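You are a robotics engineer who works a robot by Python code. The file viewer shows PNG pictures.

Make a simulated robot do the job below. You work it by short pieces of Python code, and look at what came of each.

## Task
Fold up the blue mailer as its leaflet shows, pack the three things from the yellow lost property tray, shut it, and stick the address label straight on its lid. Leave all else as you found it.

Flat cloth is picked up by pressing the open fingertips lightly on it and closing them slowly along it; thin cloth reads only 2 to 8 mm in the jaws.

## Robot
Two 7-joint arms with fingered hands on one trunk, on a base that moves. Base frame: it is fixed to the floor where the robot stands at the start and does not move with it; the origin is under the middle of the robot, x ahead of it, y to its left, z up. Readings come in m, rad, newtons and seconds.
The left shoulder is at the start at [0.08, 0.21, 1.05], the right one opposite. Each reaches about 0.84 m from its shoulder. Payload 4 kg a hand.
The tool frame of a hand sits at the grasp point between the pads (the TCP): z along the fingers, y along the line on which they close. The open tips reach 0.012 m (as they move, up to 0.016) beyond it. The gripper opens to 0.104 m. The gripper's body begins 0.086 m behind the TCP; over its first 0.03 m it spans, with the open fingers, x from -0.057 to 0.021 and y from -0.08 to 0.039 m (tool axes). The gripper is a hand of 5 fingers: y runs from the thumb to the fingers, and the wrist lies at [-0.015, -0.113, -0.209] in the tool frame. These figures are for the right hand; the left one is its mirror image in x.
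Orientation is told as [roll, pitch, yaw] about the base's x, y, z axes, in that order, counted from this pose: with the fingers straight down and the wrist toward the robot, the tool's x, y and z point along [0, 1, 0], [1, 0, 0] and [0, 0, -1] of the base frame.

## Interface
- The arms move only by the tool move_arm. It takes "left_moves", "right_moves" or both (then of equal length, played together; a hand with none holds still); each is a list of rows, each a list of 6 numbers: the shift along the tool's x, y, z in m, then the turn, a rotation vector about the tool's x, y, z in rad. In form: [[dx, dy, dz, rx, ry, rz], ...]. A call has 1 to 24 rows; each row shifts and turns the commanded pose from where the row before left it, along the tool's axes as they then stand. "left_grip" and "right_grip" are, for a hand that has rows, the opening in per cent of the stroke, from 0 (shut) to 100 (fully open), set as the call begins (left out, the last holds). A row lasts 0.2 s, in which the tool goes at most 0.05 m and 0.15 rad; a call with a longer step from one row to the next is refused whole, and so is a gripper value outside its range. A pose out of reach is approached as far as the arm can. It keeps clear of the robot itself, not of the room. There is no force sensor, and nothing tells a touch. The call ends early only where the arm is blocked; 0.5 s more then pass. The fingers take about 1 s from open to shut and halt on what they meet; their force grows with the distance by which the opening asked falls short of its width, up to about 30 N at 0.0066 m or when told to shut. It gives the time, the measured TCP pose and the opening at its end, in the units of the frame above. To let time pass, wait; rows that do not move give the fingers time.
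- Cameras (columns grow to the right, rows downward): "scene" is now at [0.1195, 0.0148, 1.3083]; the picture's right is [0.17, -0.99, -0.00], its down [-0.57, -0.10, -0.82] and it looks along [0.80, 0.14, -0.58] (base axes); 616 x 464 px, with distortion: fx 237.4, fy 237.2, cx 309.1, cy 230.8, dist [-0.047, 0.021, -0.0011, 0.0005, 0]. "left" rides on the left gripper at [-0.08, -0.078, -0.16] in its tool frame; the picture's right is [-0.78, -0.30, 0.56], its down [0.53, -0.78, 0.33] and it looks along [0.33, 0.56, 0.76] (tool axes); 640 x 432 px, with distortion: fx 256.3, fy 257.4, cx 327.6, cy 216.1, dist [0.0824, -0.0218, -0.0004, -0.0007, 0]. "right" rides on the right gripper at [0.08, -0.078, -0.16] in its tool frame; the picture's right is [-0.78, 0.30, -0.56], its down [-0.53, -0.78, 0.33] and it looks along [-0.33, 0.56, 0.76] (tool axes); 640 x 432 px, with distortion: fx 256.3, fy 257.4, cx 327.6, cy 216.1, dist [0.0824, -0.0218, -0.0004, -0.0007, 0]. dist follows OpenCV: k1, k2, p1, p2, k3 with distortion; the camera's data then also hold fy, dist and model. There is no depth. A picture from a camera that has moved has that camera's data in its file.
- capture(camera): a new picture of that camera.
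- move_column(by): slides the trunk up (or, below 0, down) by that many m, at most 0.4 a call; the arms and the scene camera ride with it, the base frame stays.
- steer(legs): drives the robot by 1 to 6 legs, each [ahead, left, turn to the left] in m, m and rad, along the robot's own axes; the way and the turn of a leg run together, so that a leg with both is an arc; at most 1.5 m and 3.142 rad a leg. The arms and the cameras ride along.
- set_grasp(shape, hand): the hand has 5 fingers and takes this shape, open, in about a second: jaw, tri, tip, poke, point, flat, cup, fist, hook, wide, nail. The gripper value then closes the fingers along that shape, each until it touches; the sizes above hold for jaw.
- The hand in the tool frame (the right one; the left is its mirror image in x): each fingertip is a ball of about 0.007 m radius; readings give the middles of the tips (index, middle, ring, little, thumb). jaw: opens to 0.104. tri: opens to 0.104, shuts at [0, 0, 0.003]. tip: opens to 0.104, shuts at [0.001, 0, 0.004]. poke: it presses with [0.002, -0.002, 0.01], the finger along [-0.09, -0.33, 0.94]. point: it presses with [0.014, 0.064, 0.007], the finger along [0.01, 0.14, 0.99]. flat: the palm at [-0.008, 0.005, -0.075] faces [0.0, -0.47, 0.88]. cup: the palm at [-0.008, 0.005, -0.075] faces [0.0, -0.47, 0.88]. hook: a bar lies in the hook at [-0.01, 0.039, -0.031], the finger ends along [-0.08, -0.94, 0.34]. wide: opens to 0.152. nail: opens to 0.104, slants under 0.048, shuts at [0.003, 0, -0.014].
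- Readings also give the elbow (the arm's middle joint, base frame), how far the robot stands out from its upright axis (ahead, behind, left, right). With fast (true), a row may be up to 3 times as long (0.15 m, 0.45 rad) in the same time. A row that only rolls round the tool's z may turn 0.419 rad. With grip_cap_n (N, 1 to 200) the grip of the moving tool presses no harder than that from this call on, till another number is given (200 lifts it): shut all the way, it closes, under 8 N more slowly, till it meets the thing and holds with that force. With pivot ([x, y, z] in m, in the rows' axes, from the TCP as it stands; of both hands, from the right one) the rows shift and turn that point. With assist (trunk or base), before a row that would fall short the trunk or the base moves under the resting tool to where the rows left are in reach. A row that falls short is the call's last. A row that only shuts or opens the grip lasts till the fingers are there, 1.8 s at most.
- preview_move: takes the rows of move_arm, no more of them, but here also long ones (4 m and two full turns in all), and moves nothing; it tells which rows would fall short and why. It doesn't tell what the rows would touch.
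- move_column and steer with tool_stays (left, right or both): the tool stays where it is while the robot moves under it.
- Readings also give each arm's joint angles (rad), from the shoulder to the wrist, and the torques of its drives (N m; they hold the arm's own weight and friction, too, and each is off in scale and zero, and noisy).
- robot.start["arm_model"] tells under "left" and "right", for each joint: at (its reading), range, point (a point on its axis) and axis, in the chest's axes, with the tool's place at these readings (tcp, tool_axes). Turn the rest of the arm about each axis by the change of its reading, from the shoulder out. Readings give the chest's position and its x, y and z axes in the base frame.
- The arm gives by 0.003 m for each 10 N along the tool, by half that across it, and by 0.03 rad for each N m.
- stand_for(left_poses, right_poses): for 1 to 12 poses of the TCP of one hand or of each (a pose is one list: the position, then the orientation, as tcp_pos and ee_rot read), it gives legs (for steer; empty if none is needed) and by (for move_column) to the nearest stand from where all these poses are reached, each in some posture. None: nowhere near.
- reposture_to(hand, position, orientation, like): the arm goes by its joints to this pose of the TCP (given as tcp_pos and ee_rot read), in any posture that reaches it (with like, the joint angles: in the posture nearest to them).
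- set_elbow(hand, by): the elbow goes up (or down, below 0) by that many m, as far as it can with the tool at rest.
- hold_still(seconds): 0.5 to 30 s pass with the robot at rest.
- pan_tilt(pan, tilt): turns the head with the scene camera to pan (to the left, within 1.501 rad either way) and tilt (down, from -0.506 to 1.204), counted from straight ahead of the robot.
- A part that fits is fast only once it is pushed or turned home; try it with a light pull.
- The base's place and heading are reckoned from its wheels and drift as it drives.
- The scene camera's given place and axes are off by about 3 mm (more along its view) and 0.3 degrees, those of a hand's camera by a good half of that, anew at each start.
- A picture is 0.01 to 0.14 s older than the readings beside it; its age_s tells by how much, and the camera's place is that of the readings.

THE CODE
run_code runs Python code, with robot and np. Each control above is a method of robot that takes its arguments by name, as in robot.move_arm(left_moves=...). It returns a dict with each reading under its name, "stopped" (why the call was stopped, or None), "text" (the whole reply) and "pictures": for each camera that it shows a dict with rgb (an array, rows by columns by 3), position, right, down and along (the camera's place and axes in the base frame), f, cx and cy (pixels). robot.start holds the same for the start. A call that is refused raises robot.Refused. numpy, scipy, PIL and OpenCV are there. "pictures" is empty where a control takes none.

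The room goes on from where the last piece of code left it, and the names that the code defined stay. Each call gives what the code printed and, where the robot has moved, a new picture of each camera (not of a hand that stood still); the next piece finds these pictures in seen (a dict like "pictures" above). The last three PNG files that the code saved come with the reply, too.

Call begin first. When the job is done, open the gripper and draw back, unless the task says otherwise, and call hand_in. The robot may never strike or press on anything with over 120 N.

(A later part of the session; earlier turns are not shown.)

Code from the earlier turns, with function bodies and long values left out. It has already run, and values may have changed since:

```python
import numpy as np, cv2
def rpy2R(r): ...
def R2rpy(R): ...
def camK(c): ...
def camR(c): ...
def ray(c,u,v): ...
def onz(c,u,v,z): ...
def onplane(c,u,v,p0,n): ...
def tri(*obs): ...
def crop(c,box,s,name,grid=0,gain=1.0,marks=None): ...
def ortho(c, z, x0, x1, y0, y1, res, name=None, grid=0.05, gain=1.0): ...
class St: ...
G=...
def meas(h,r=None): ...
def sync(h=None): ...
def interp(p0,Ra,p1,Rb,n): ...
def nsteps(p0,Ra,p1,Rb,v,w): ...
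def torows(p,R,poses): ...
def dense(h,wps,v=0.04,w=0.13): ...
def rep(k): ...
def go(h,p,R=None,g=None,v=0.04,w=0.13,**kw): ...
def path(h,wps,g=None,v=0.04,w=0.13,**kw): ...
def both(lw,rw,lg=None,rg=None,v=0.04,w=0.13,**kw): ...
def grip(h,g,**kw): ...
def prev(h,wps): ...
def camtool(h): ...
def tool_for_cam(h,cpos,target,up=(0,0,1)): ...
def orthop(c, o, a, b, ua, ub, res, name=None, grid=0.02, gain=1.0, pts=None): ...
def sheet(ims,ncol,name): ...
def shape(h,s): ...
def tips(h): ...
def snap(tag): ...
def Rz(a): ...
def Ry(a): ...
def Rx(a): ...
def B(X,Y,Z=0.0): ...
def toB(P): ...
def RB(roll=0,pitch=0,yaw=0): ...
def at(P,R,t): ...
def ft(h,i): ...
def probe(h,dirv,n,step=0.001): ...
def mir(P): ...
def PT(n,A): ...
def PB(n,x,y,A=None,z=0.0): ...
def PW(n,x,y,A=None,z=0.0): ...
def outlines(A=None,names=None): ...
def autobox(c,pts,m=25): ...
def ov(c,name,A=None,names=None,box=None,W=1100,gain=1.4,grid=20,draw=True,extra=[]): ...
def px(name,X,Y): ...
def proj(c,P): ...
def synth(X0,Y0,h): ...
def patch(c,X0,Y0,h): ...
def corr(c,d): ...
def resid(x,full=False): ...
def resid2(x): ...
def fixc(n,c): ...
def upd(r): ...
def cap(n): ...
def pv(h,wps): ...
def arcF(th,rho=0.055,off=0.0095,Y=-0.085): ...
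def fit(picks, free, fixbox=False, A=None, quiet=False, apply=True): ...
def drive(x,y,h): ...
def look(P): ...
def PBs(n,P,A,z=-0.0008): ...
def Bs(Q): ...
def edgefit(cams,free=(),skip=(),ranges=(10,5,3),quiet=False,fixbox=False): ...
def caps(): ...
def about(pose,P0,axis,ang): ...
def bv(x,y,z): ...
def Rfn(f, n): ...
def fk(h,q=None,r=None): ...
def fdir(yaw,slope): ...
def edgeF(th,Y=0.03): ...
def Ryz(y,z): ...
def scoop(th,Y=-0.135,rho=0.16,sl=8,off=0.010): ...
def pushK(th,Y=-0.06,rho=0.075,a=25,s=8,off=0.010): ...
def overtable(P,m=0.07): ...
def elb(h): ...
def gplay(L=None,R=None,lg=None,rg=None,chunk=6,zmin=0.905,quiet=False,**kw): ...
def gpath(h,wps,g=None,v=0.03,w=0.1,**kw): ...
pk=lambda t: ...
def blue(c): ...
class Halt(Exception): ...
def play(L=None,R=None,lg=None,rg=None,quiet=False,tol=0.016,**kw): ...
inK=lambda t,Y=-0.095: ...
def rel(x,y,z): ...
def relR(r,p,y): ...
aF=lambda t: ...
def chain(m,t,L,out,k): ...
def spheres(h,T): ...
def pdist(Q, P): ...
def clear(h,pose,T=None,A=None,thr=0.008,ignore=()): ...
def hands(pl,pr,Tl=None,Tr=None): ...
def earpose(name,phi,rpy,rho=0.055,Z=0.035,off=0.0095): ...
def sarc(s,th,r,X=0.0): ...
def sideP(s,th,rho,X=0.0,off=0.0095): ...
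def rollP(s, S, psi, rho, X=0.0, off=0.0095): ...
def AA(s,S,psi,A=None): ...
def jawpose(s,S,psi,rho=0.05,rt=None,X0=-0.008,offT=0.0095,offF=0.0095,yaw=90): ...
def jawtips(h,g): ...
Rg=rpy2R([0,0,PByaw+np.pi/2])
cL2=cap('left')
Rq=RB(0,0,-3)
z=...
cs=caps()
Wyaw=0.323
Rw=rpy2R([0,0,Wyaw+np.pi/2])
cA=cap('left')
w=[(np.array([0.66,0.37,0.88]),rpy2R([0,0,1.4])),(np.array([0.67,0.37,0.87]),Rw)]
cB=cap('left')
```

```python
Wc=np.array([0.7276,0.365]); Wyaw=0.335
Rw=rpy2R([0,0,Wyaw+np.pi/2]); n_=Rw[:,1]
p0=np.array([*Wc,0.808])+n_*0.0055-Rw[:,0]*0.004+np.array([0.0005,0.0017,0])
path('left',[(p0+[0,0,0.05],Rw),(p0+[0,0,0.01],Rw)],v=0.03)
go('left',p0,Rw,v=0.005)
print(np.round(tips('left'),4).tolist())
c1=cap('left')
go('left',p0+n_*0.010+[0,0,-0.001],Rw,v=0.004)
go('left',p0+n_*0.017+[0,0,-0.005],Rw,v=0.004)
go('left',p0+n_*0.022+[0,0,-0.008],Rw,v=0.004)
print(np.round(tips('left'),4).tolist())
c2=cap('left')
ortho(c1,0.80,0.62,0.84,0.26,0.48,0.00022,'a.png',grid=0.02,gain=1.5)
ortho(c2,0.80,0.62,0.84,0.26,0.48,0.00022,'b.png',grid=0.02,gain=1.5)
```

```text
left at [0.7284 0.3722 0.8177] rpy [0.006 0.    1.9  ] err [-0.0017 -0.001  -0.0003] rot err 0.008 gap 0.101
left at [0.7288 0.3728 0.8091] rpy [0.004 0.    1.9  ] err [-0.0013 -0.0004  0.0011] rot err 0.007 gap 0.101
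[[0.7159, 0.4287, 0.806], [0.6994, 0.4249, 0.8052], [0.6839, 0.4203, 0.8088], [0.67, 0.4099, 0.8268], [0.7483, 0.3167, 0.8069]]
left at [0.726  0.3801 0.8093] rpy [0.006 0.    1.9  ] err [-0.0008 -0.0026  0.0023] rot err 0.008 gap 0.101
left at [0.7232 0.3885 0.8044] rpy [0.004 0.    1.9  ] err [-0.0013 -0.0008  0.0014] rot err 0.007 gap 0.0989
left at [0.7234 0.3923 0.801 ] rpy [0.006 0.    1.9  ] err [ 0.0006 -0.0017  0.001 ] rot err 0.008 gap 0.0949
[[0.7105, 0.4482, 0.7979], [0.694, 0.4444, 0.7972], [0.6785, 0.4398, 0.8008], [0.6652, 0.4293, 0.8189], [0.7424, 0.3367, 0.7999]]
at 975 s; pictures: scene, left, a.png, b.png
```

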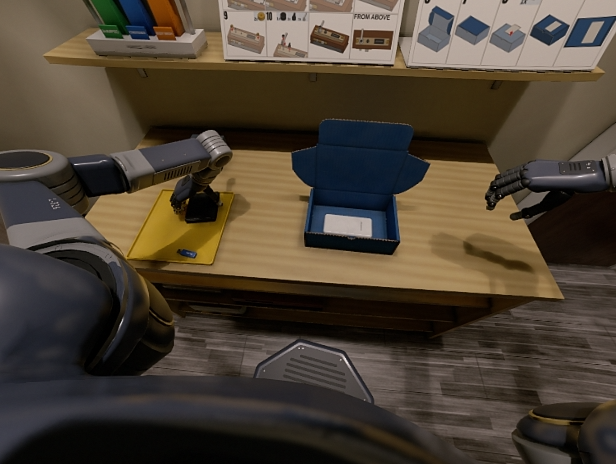

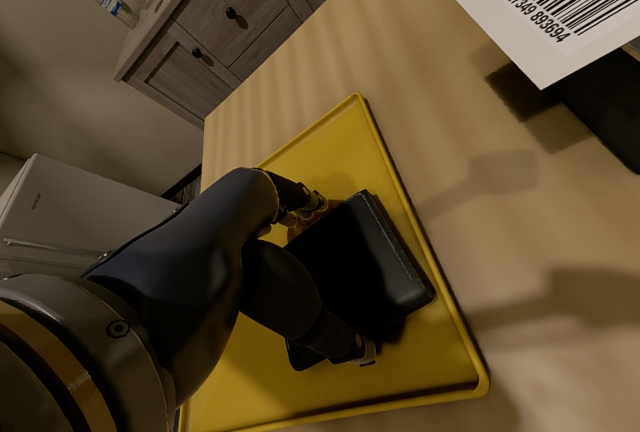

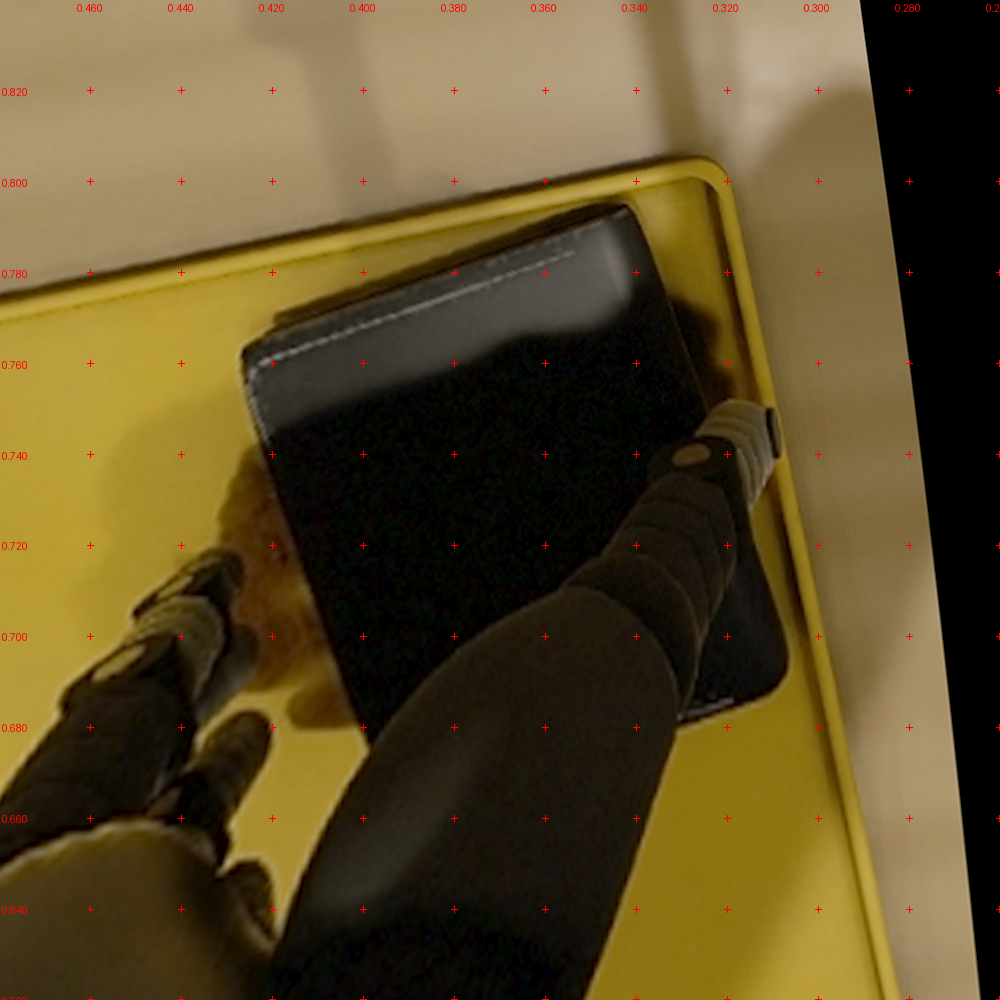

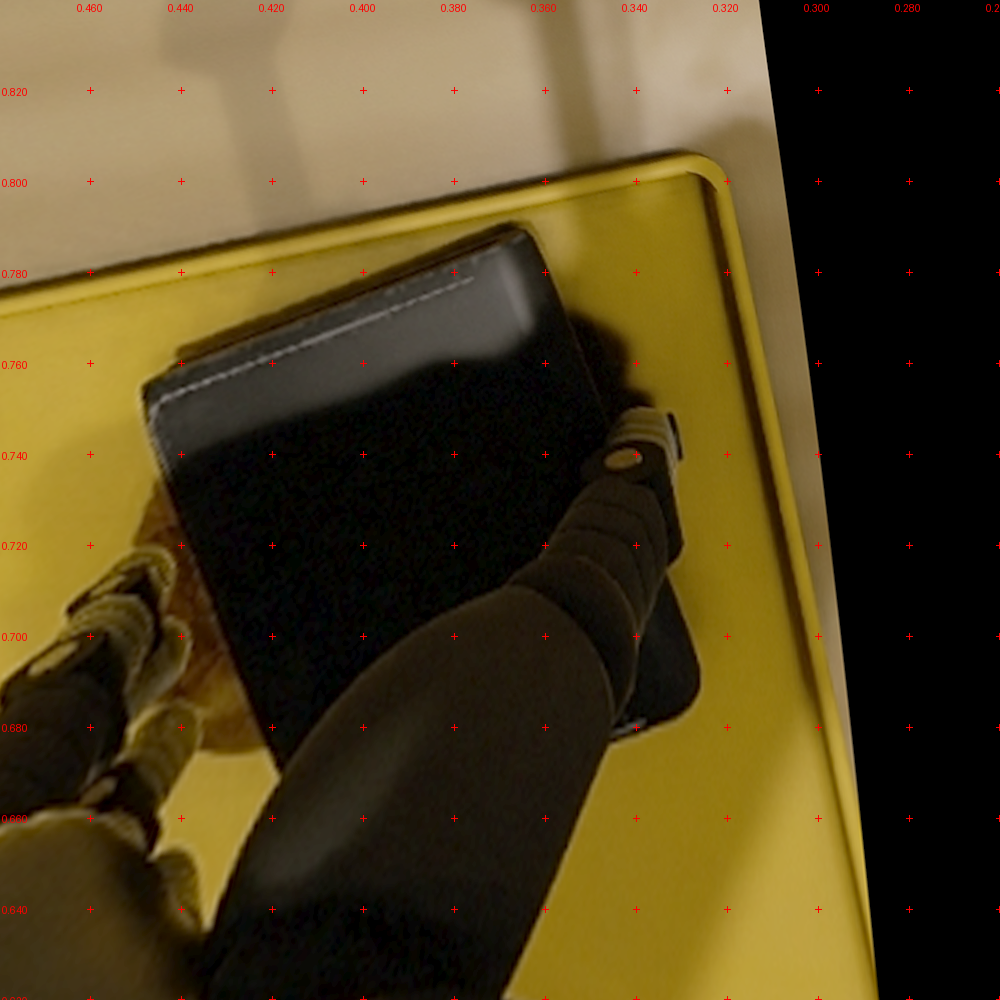

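```python
pw=p0+n_*0.0175+[0,0,-0.0105]
go('left',pw,Rw,v=0.004)
print(np.round(tips('left'),4).tolist())
grip('left',0,grip_cap_n=20)
print(np.round(tips('left'),4).tolist())
go('left',pw+[0,0,0.01],Rw,v=0.005)
if G.last['left_finger_gap']>0.07:
    go('left',pw+[0,0,0.03],Rw,v=0.01)
    robot.hold_still(seconds=1)
print(np.round(tips('left'),4).tolist())
c2=cap('left')
ortho(c2,0.83,0.62,0.84,0.28,0.50,0.00022,'b.png',grid=0.02,gain=1.5)
cS2=cap('scene'); crop(cS2,(130,130,290,270),6,'a.png',grid=0,gain=1.3)
```

```text
left at [0.7234 0.3872 0.7975] rpy [0.004 0.    1.9  ] err [-0.0009 -0.0025 -0.    ] rot err 0.007 gap 0.0962
[[0.7105, 0.4431, 0.7944], [0.694, 0.4393, 0.7936], [0.6785, 0.4347, 0.7972], [0.665, 0.4257, 0.8151], [0.7424, 0.3316, 0.7964]]
left at [0.7232 0.3877 0.7977] rpy [0.004 0.    1.9  ] err [-0.0011 -0.002   0.0002] rot err 0.007 gap 0.0913
[[0.7113, 0.4428, 0.794], [0.6968, 0.4316, 0.7939], [0.6816, 0.4261, 0.7977], [0.6714, 0.4106, 0.8081], [0.74, 0.3365, 0.7943]]
left at [0.7241 0.389  0.8102] rpy [0.006 0.    1.9  ] err [-0.0002 -0.0007  0.0027] rot err 0.008 gap 0.091
left at [0.7231 0.3882 0.8297] rpy [ 0.006 -0.002  1.9  ] err [-0.0012 -0.0015  0.0022] rot err 0.009 gap 0.0916
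[[0.7116, 0.4399, 0.8256], [0.6962, 0.4304, 0.826], [0.6815, 0.4257, 0.8278], [0.6687, 0.4184, 0.8447], [0.739, 0.3406, 0.8257]]
at 981 s; pictures: scene, left, b.png, a.png
```

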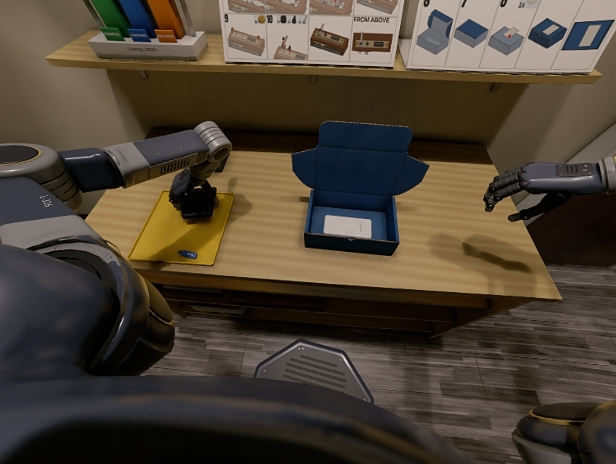

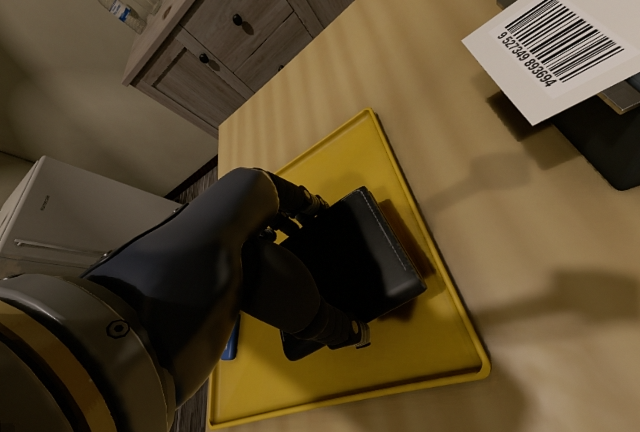

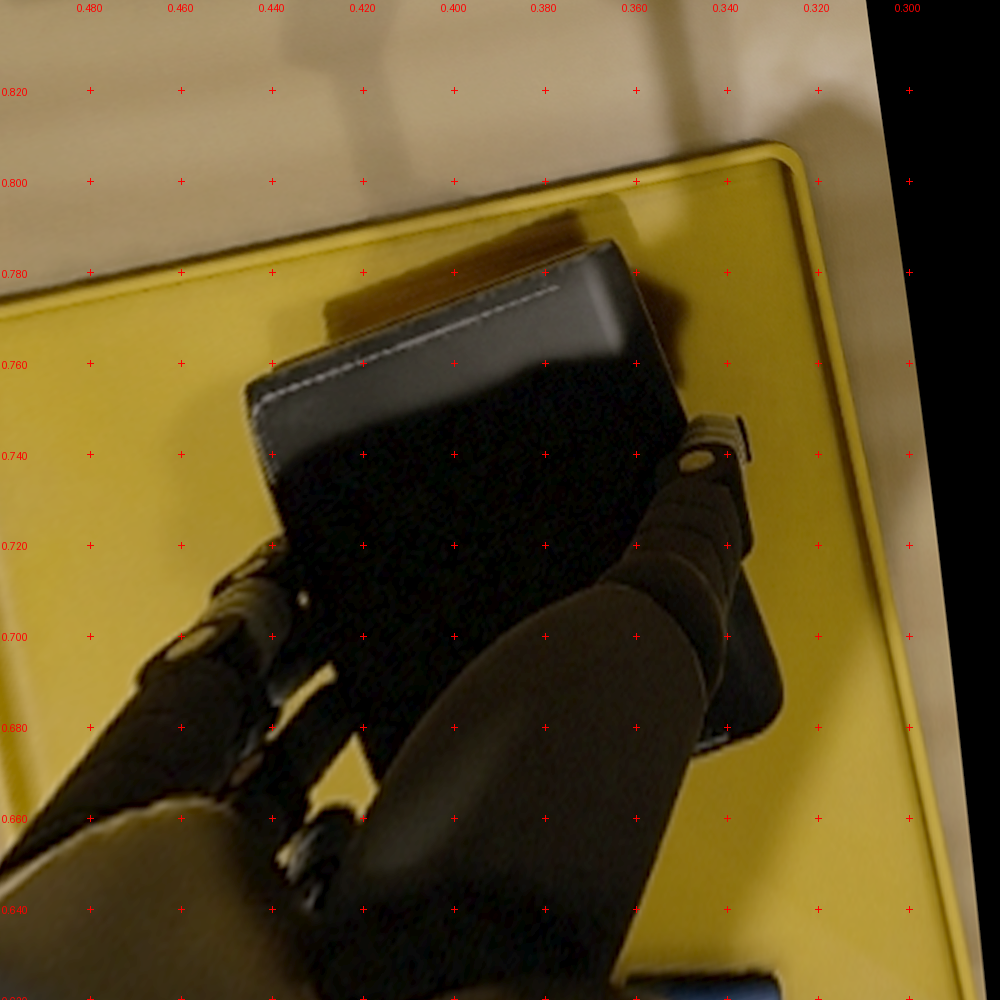

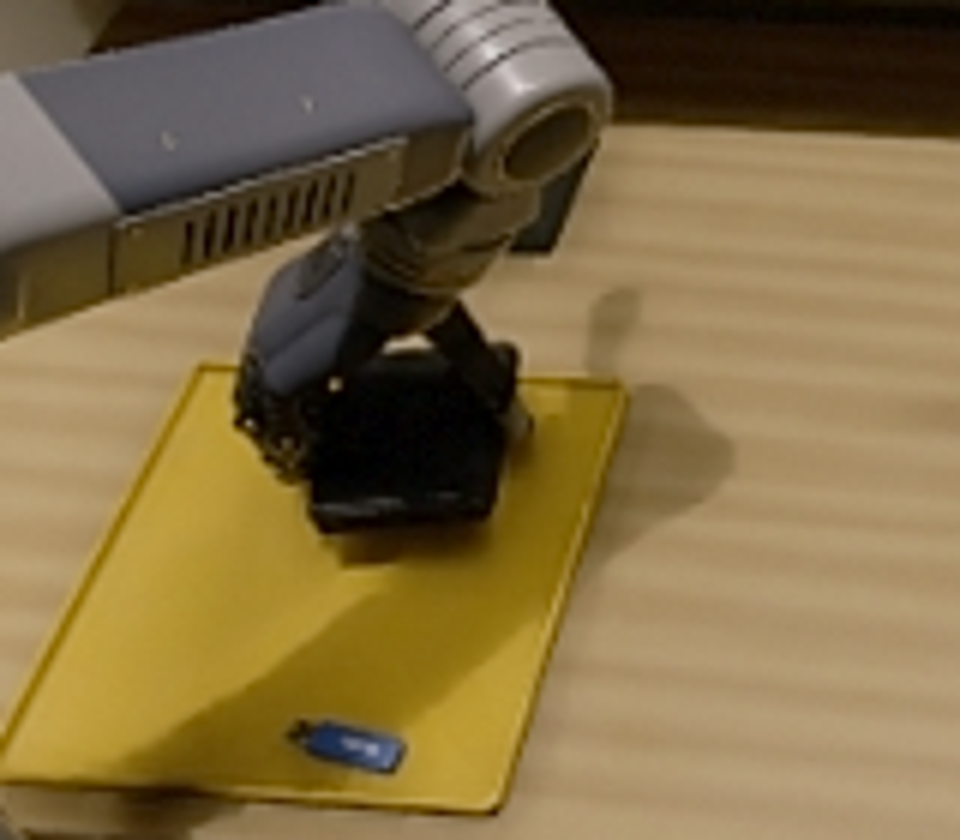

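```python
w=[(np.array([0.71,0.36,0.86]),Rw),(np.array([0.69,0.26,0.89]),rpy2R([0,0,0.9])),(B(-0.035,0.16,0.115),RB(0,0,10)),(B(-0.012,0.0,0.115),RB(0,0,-2))]
print(pv('left',w+[(B(-0.003,0,0.03),RB(0,0,-2))]))
for q in w[2:]+[(B(-0.003,0,0.03),RB(0,0,-2))]: print(clear('left',q,T=jawtips('left',95),thr=0.012))
gpath('left',w,v=0.025,w=0.09)
go('left',B(-0.005,0.0,0.06),RB(0,0,-2),v=0.02)
cs=caps()
edgefit(cs,free=(),skip=('F','eFL','eFR','eKR','eKL','base'),ranges=(6,4,3))
ov(cs[1],'b.png',gain=2,draw=False); ov(cs[2],'c.png',gain=1.8,draw=False)
```

```text
every row is in reach
[]
[]
['F/thumb1 7', 'K/middle0 5', 'lid/middle0 5']
left at [ 0.7568 -0.0698  0.8999] rpy [0.003 0.004 0.124] err [-0.0039 -0.0009  0.0019] rot err 0.005 gap 0.0902
  elbow [0.625, 0.2248, 1.1698]
left at [ 0.7668 -0.0697  0.8432] rpy [0.003 0.004 0.124] err [-0.0009 -0.0019  0.0002] rot err 0.005 gap 0.0902
box [ 0.7725 -0.0673  0.1554] {} n 350 med res 0.49
b.png box (0, 0, 639, 432) scale 1.721
c.png box (203, 0, 469, 244) scale 3.607
at 991 s; pictures: scene, left, b.png, c.png
```

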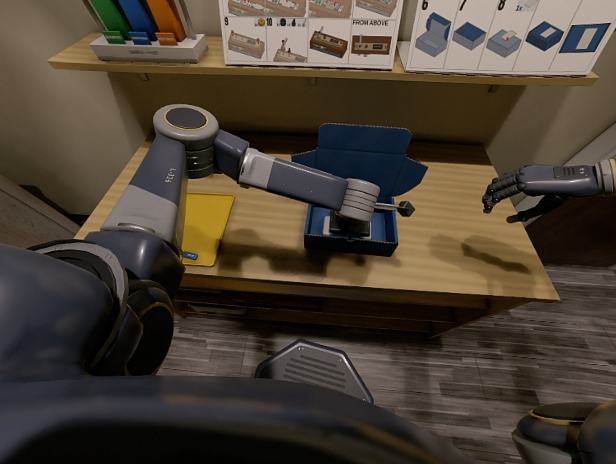

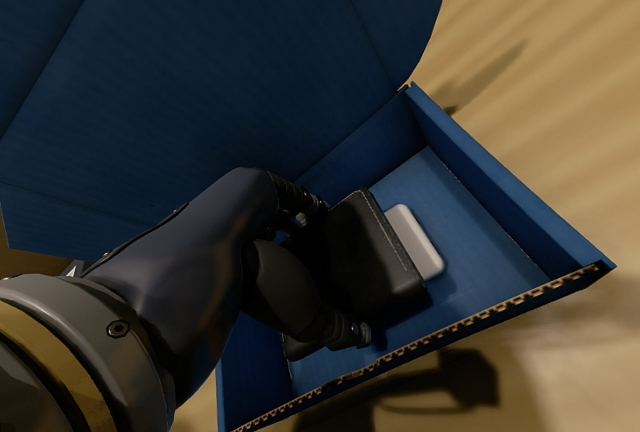

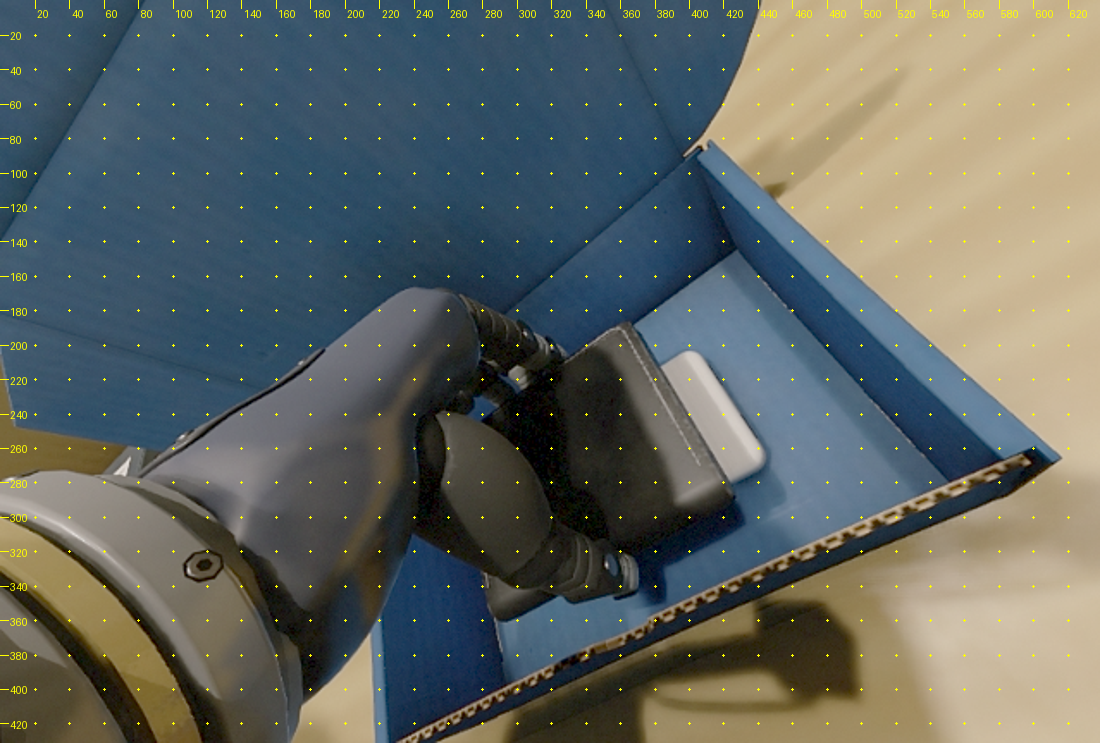

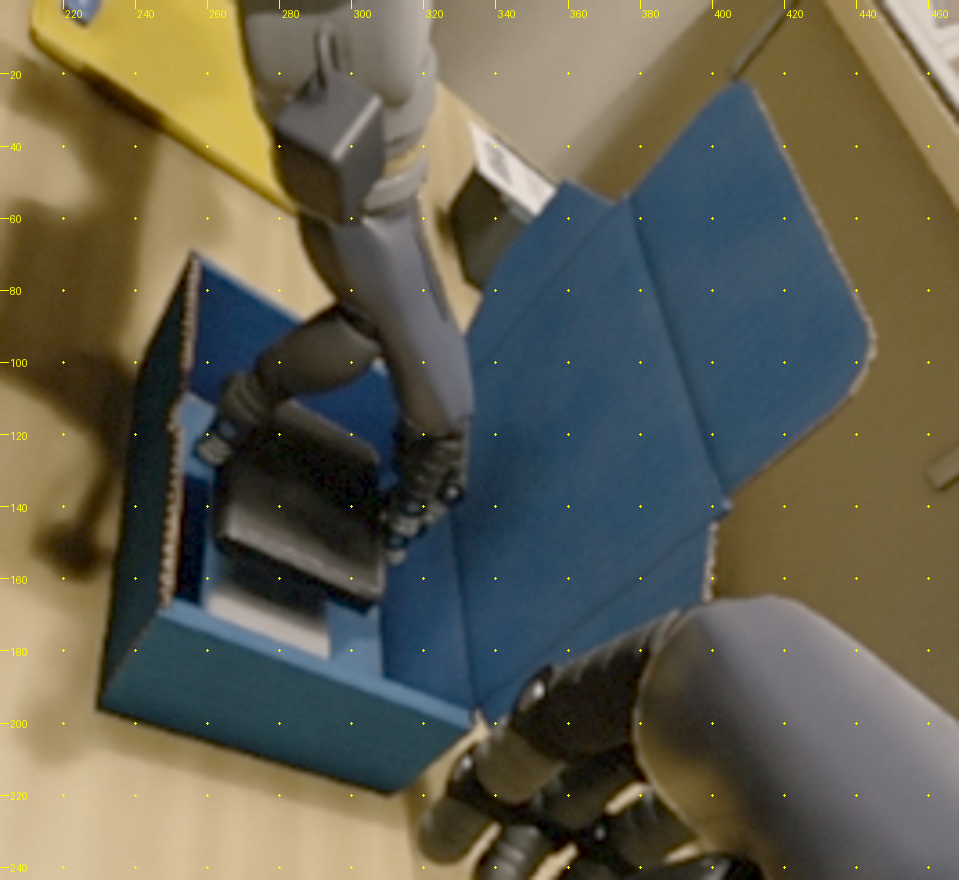

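```python
Rq=RB(0,0,-2)
go('left',B(0.0,0,0.038),Rq,v=0.01)
for z in (0.032,0.029,0.027,0.025):
    go('left',B(0.0,0,z),Rq,v=0.005)
    e=meas('left')[0][2]-G.cmd['left'][0][2]
    if e>0.0022: break
go('left',B(0.0,0,z+0.002),Rq,v=0.005)
grip('left',100)
print(np.round([toB(t) for t in tips('left')],4).tolist())
go('left',B(0.0,0,0.06),Rq,v=0.01)
go('left',B(-0.005,0,0.12),Rq,v=0.03)
cs=caps()
ov(cs[1],'b.png',gain=1.8,draw=False)
```

```text
left at [ 0.7714 -0.0688  0.8214] rpy [0.003 0.002 0.124] err [-0.0011 -0.0015  0.0004] rot err 0.005 gap 0.0902
left at [ 0.7712 -0.0691  0.8158] rpy [0.003 0.004 0.124] err [-0.0013 -0.0018  0.0008] rot err 0.006 gap 0.0902
left at [ 0.772  -0.0682  0.8138] rpy [0.001 0.002 0.124] err [-0.0005 -0.0009  0.0018] rot err 0.004 gap 0.0902
left at [ 0.772  -0.0682  0.8135] rpy [ 0.001 -0.002  0.125] err [-0.0005 -0.0009  0.0035] rot err 0.005 gap 0.0902
left at [ 0.7718 -0.0683  0.8136] rpy [ 0.003 -0.002  0.125] err [-0.0007 -0.001   0.0016] rot err 0.006 gap 0.0902
left at [ 0.7722 -0.0682  0.8133] rpy [0.004 0.001 0.124] err [-0.0003 -0.0009  0.0013] rot err 0.005 gap 0.1027
[[0.0594, -0.0084, 0.0275], [0.0594, 0.0085, 0.026], [0.0611, 0.0246, 0.0304], [0.0563, 0.0392, 0.0487], [-0.0606, 0.0016, 0.0282]]
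left at [ 0.77   -0.0697  0.844 ] rpy [0.004 0.001 0.124] err [-0.0025 -0.0024  0.001 ] rot err 0.005 gap 0.1026
left at [ 0.7669 -0.0698  0.9052] rpy [0.004 0.001 0.124] err [-0.0007 -0.0017  0.0022] rot err 0.005 gap 0.1026
b.png box (0, 0, 606, 432) scale 1.815
at 998 s; pictures: scene, left, b.png
```

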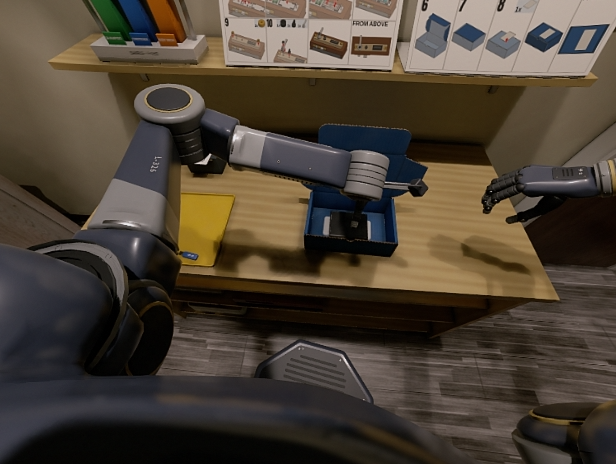

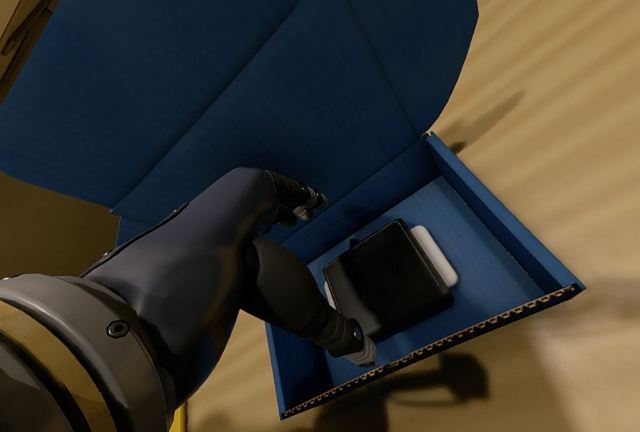

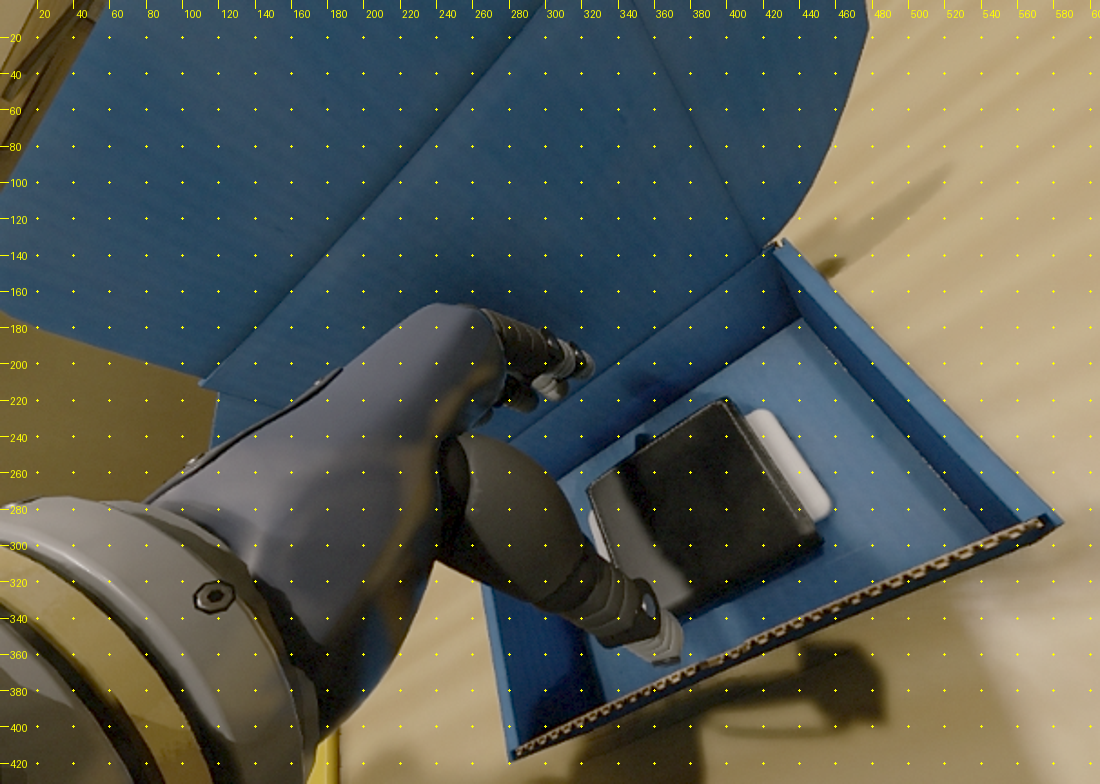

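```python
Uc=np.array([0.564,0.346])
for yw_ in (0.0,np.pi):
    print(str(pv('left',[(B(-0.04,0.16,0.13),RB(0,0,5)),(np.array([0.62,0.32,0.9]),rpy2R([0,0,yw_/2])),(np.array([*Uc,0.84]),rpy2R([0,0,yw_])),(np.array([*Uc,0.785]),rpy2R([0,0,yw_]))]))[:400])
gpath('left',[(B(-0.04,0.16,0.13),RB(0,0,5)),(np.array([0.62,0.32,0.9]),rpy2R([0,0,0.0]))],v=0.04)
shape('left','nail')
grip('left',28)
pm,Rm=meas('left'); print(np.round([Rm.T@(t-pm) for t in tips('left')],4))
```

```text
every row is in reach
every row is in reach
left at [0.6197 0.3171 0.8982] rpy [ 0.002  0.004 -0.002] err [-0.0003 -0.0029 -0.0018] rot err 0.005 gap 0.1026
  elbow [0.2356, 0.4068, 1.214]
left at [0.6197 0.3169 0.8982] rpy [ 0.002  0.004 -0.002] err [-0.0003 -0.0031 -0.0018] rot err 0.005 gap 0.0292
[[-0.0022  0.0209 -0.0153]
 [ 0.0088 -0.0043 -0.0474]
 [ 0.0256 -0.0072 -0.056 ]
 [ 0.0368 -0.0079 -0.0613]
 [-0.0018 -0.022  -0.0149]]
at 1005 s; pictures: scene, left
```

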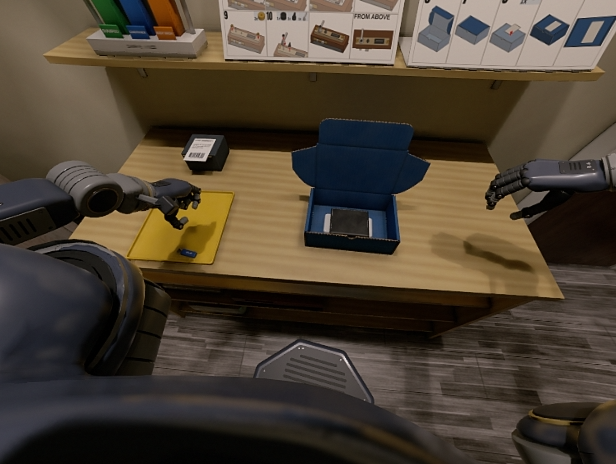

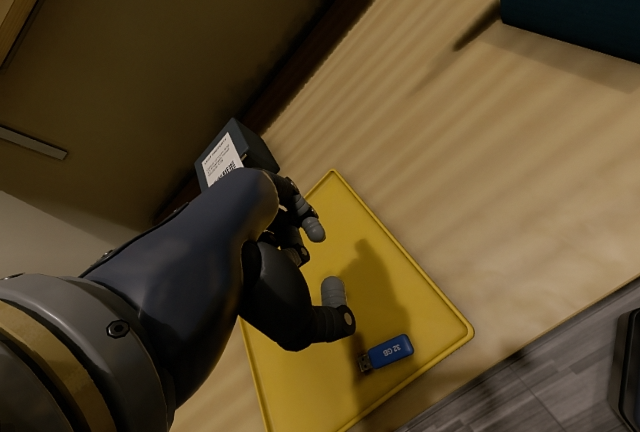

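```python
c1=cap('left')
Ru=rpy2R([0,0,0.0]); tn=np.array([-0.002,0,-0.015])
gpath('left',[at(np.array([0.564,0.348,0.835]),Ru,tn)],v=0.03)
c2=cap('left')
ortho(c1,0.792,0.51,0.62,0.29,0.40,0.00012,'a.png',grid=0.01,gain=1.5)
ortho(c2,0.792,0.51,0.62,0.29,0.40,0.00012,'b.png',grid=0.01,gain=1.5)
print(np.round(tips('left'),4)[[0,4]].tolist(),c1['position'],c2['position'])
```

```text
Traceback (most recent call last):
  File "code146", line 3, in <module>
    gpath('left',[at(np.array([0.564,0.348,0.835]),Ru,tn)],v=0.03)
    ~~~~~^^^^^^^^^^^^^^^^^^^^^^^^^^^^^^^^^^^^^^^^^^^^^^^^^^^^^^^^^
Halt: preview: left hand would fall short: row 1, 2, 3, 4 (row 1: the arm would meet the robot's body; short by 0.021 m and 0.0 rad; another posture of the arm reaches the last pose; with assist the robot looks for a place from which the rows are in reach)
left fingertips at the last pose, as now bent (base frame): [[0.584, 0.346, 0.835], [0.559, 0.357, 0.868], [0.556, 0.373, 0.877], [0.555, 0.385, 0.883], [0.54
at 1005 s; pictures: scene
```

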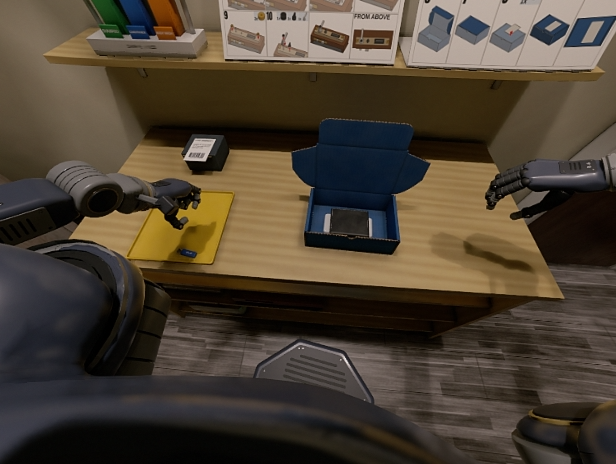

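```python
tgt=at(np.array([0.564,0.348,0.835]),Ru,tn); low=at(np.array([0.564,0.348,0.7935]),Ru,tn)
for via in ([0.62,0.348,0.83],[0.62,0.40,0.83],[0.60,0.42,0.86]):
    print(via,str(pv('left',[(np.array(via),Ru),tgt,low]))[:200])
print(G.last['left_joint angles'],G.last['left_elbow'],G.last['trunk travel left (down, up)'],G.last['stands out'])
print(robot.stand_for(left_poses=[[*tgt[0],0,0,0],[*low[0],0,0,0]])['text'][:200])
```

```text
[0.62, 0.348, 0.83] left hand would fall short: row 2 (row 2: the arm would meet the robot's body; short by 0.017 m and 0.0 rad; another posture of the arm reaches the last pose; with assist the robot looks for a place f
[0.62, 0.4, 0.83] left hand would fall short: row 2 (row 2: the arm would meet the robot's body; short by 0.027 m and 0.0 rad; another posture of the arm reaches the last pose; with assist the robot looks for a place f
[0.6, 0.42, 0.86] left hand would fall short: row 1, 2, 3 (row 1: the arm would meet the robot's body; short by 0.105 m and 0.0 rad; another posture of the arm reaches the last pose; with assist the robot looks for a p
[1.859, 1.78, -1.855, 2.114, 1.398, -0.595, 0.33] [0.2353, 0.405, 1.2139] [-0.521, 0.319] [0.556, 0.27, 0.546, 0.551]
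legs: []
by: 0.0
at 1005 s; pictures: scene
```

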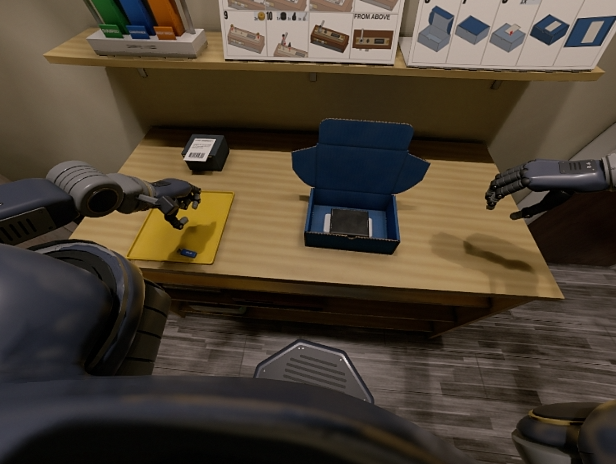

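```python
r=robot.set_elbow(hand='left',by=-0.15); upd(r)
print(r['stopped'],G.last['left_joint angles'],G.last['left_elbow']); rep('left')
print(str(pv('left',[tgt,low]))[:300])
print(str(pv('left',[(np.array([0.62,0.348,0.83]),Ru),tgt,low]))[:300])
```

```text
None [1.859, 1.78, -1.855, 2.114, 1.398, -0.595, 0.33] [0.2353, 0.405, 1.2139]
left at [0.6197 0.317  0.8983] rpy [ 0.002  0.004 -0.002] err [-0.0003 -0.003  -0.0017] rot err 0.005 gap 0.0286
left hand would fall short: row 1, 2 (row 1: the arm would meet the robot's body; short by 0.098 m and 0.0 rad; another posture of the arm reaches the last pose; with assist the robot looks for a place from which the rows are in r
left hand would fall short: row 2 (row 2: the arm would meet the robot's body; short by 0.017 m and 0.0 rad; another posture of the arm reaches the last pose; with assist the robot looks for a place from which the rows are in reac
at 1006 s; pictures: scene
```

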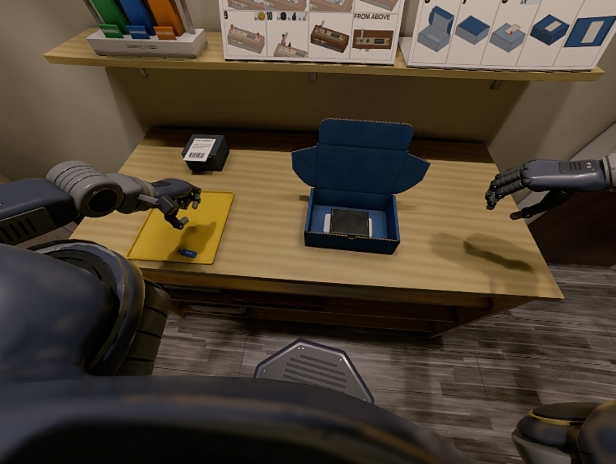

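```python
go('left',np.array([0.70,0.32,0.88]),Ru,v=0.04)
r=robot.set_elbow(hand='left',by=-0.17); upd(r)
print(r['stopped'],G.last['left_joint angles'],G.last['left_elbow']); rep('left')
print(str(pv('left',[tgt,low]))[:300])
print(str(pv('left',[(np.array([0.62,0.348,0.83]),Ru),tgt,low]))[:300])
```

```text
left at [0.7005 0.3177 0.8796] rpy [ 0.002  0.004 -0.002] err [ 0.0005 -0.0023 -0.0004] rot err 0.005 gap 0.0286
None [1.625, 1.15, -1.504, 1.887, 1.061, -1.122, 0.202] [0.3005, 0.4025, 1.0255]
left at [0.7007 0.3174 0.8797] rpy [0.    0.002 0.   ] err [ 0.0007 -0.0026 -0.0003] rot err 0.002 gap 0.0286
every row is in reach
every row is in reach
at 1008 s; pictures: scene, left
```

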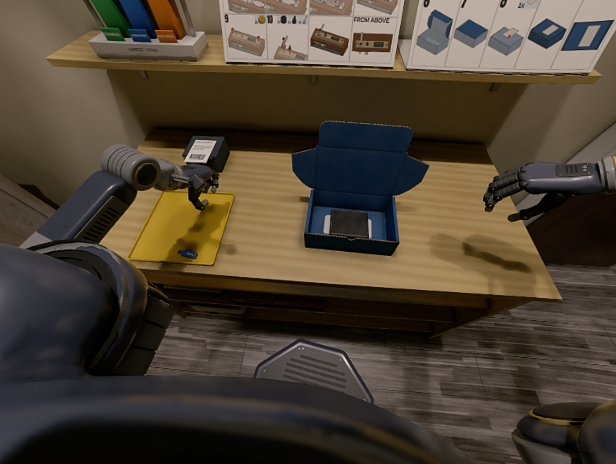

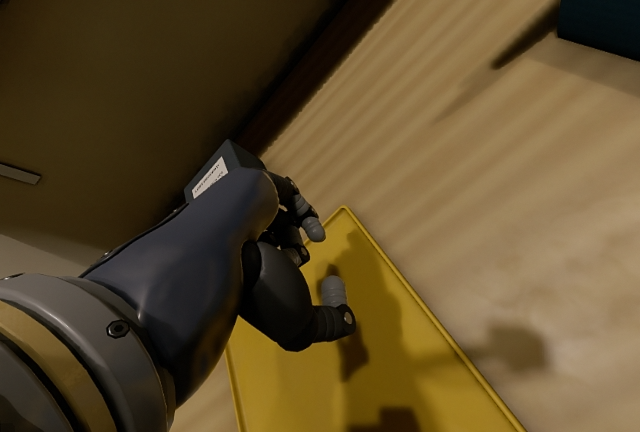

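```python
gpath('left',[tgt],v=0.03)
c2=cap('left')
ortho(c1,0.792,0.51,0.62,0.29,0.40,0.00012,'a.png',grid=0.01,gain=1.5)
ortho(c2,0.792,0.51,0.62,0.29,0.40,0.00012,'b.png',grid=0.01,gain=1.5)
print(np.round(tips('left'),4)[[0,4]].tolist(),c1['position'],c2['position'])
```

```text
left at [0.562  0.3479 0.8193] rpy [ 0.002  0.002 -0.002] err [-0.002  -0.0021 -0.0007] rot err 0.003 gap 0.0286
  elbow [0.3272, 0.1518, 0.8524]
[[0.5843, 0.3454, 0.8336], [0.54, 0.3461, 0.8342]] [0.5428 0.2367 1.0597] [0.485  0.2665 0.9805]
at 1011 s; pictures: scene, left, a.png, b.png
```

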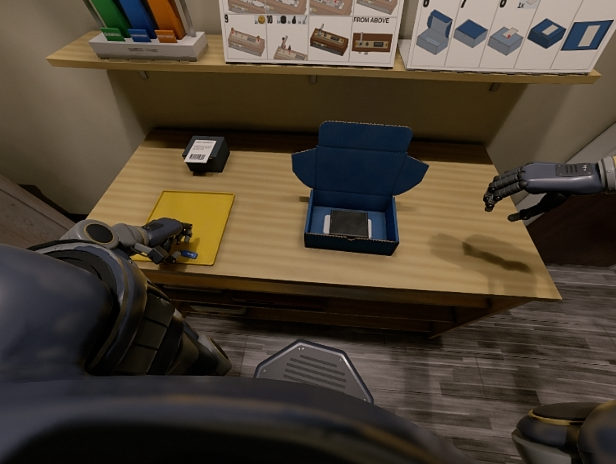

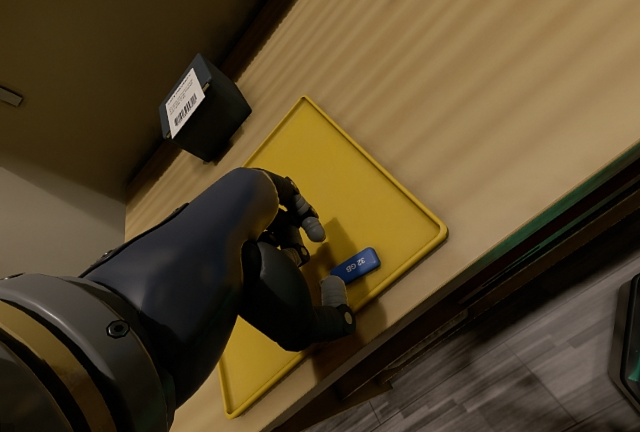

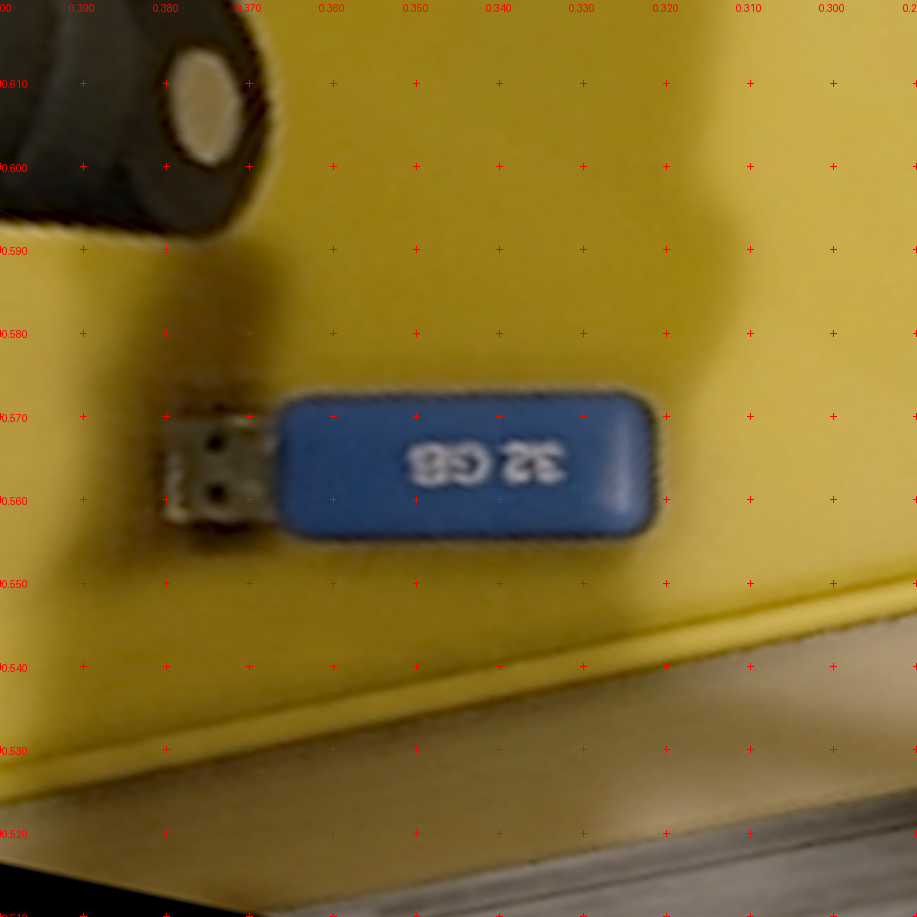

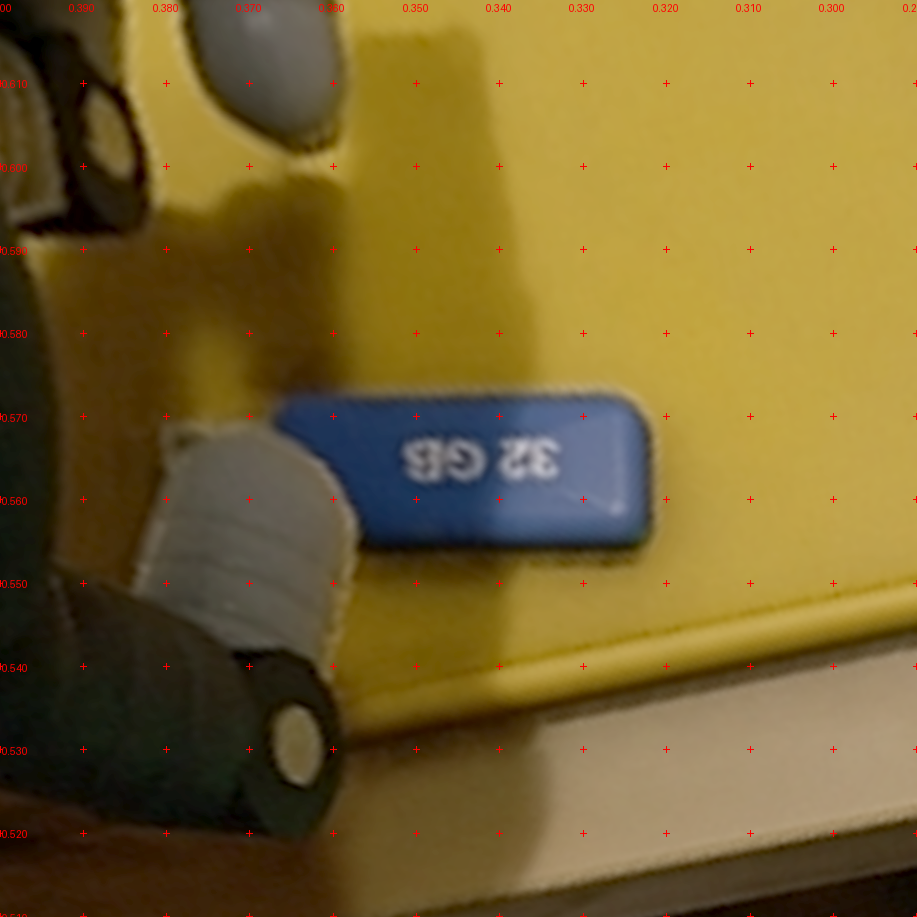

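```python
o=np.array([0.002,0.002,0.0007])
def NP(x,y,z): return at(np.array([x,y,z])+o,Ru,tn)
path('left',[NP(0.567,0.347,0.81)],v=0.015)
path('left',[NP(0.567,0.347,0.799)],v=0.005)
print(np.round(tips('left'),4)[[0,4]].tolist())
path('left',[NP(0.573,0.347,0.797),NP(0.581,0.347,0.796)],v=0.004)
print(np.round(tips('left'),4)[[0,4]].tolist())
c2=cap('left')
ortho(c2,0.793,0.51,0.62,0.29,0.40,0.00012,'b.png',grid=0.01,gain=1.5)
```

```text
left at [0.5684 0.3509 0.797 ] rpy [ 0.002  0.004 -0.002] err [-0.0006 -0.0001  0.0013] rot err 0.005 gap 0.0286
left at [0.5681 0.3492 0.7865] rpy [0.002 0.004 0.   ] err [-0.0009 -0.0018  0.0018] rot err 0.004 gap 0.0286
[[0.5905, 0.3468, 0.8007], [0.5462, 0.3474, 0.8015]]
left at [0.5817 0.3491 0.7819] rpy [ 0.002  0.004 -0.002] err [-0.0013 -0.0019  0.0002] rot err 0.005 gap 0.0286
[[0.6041, 0.3466, 0.7961], [0.5598, 0.3473, 0.7969]]
at 1015 s; pictures: scene, left, b.png
```

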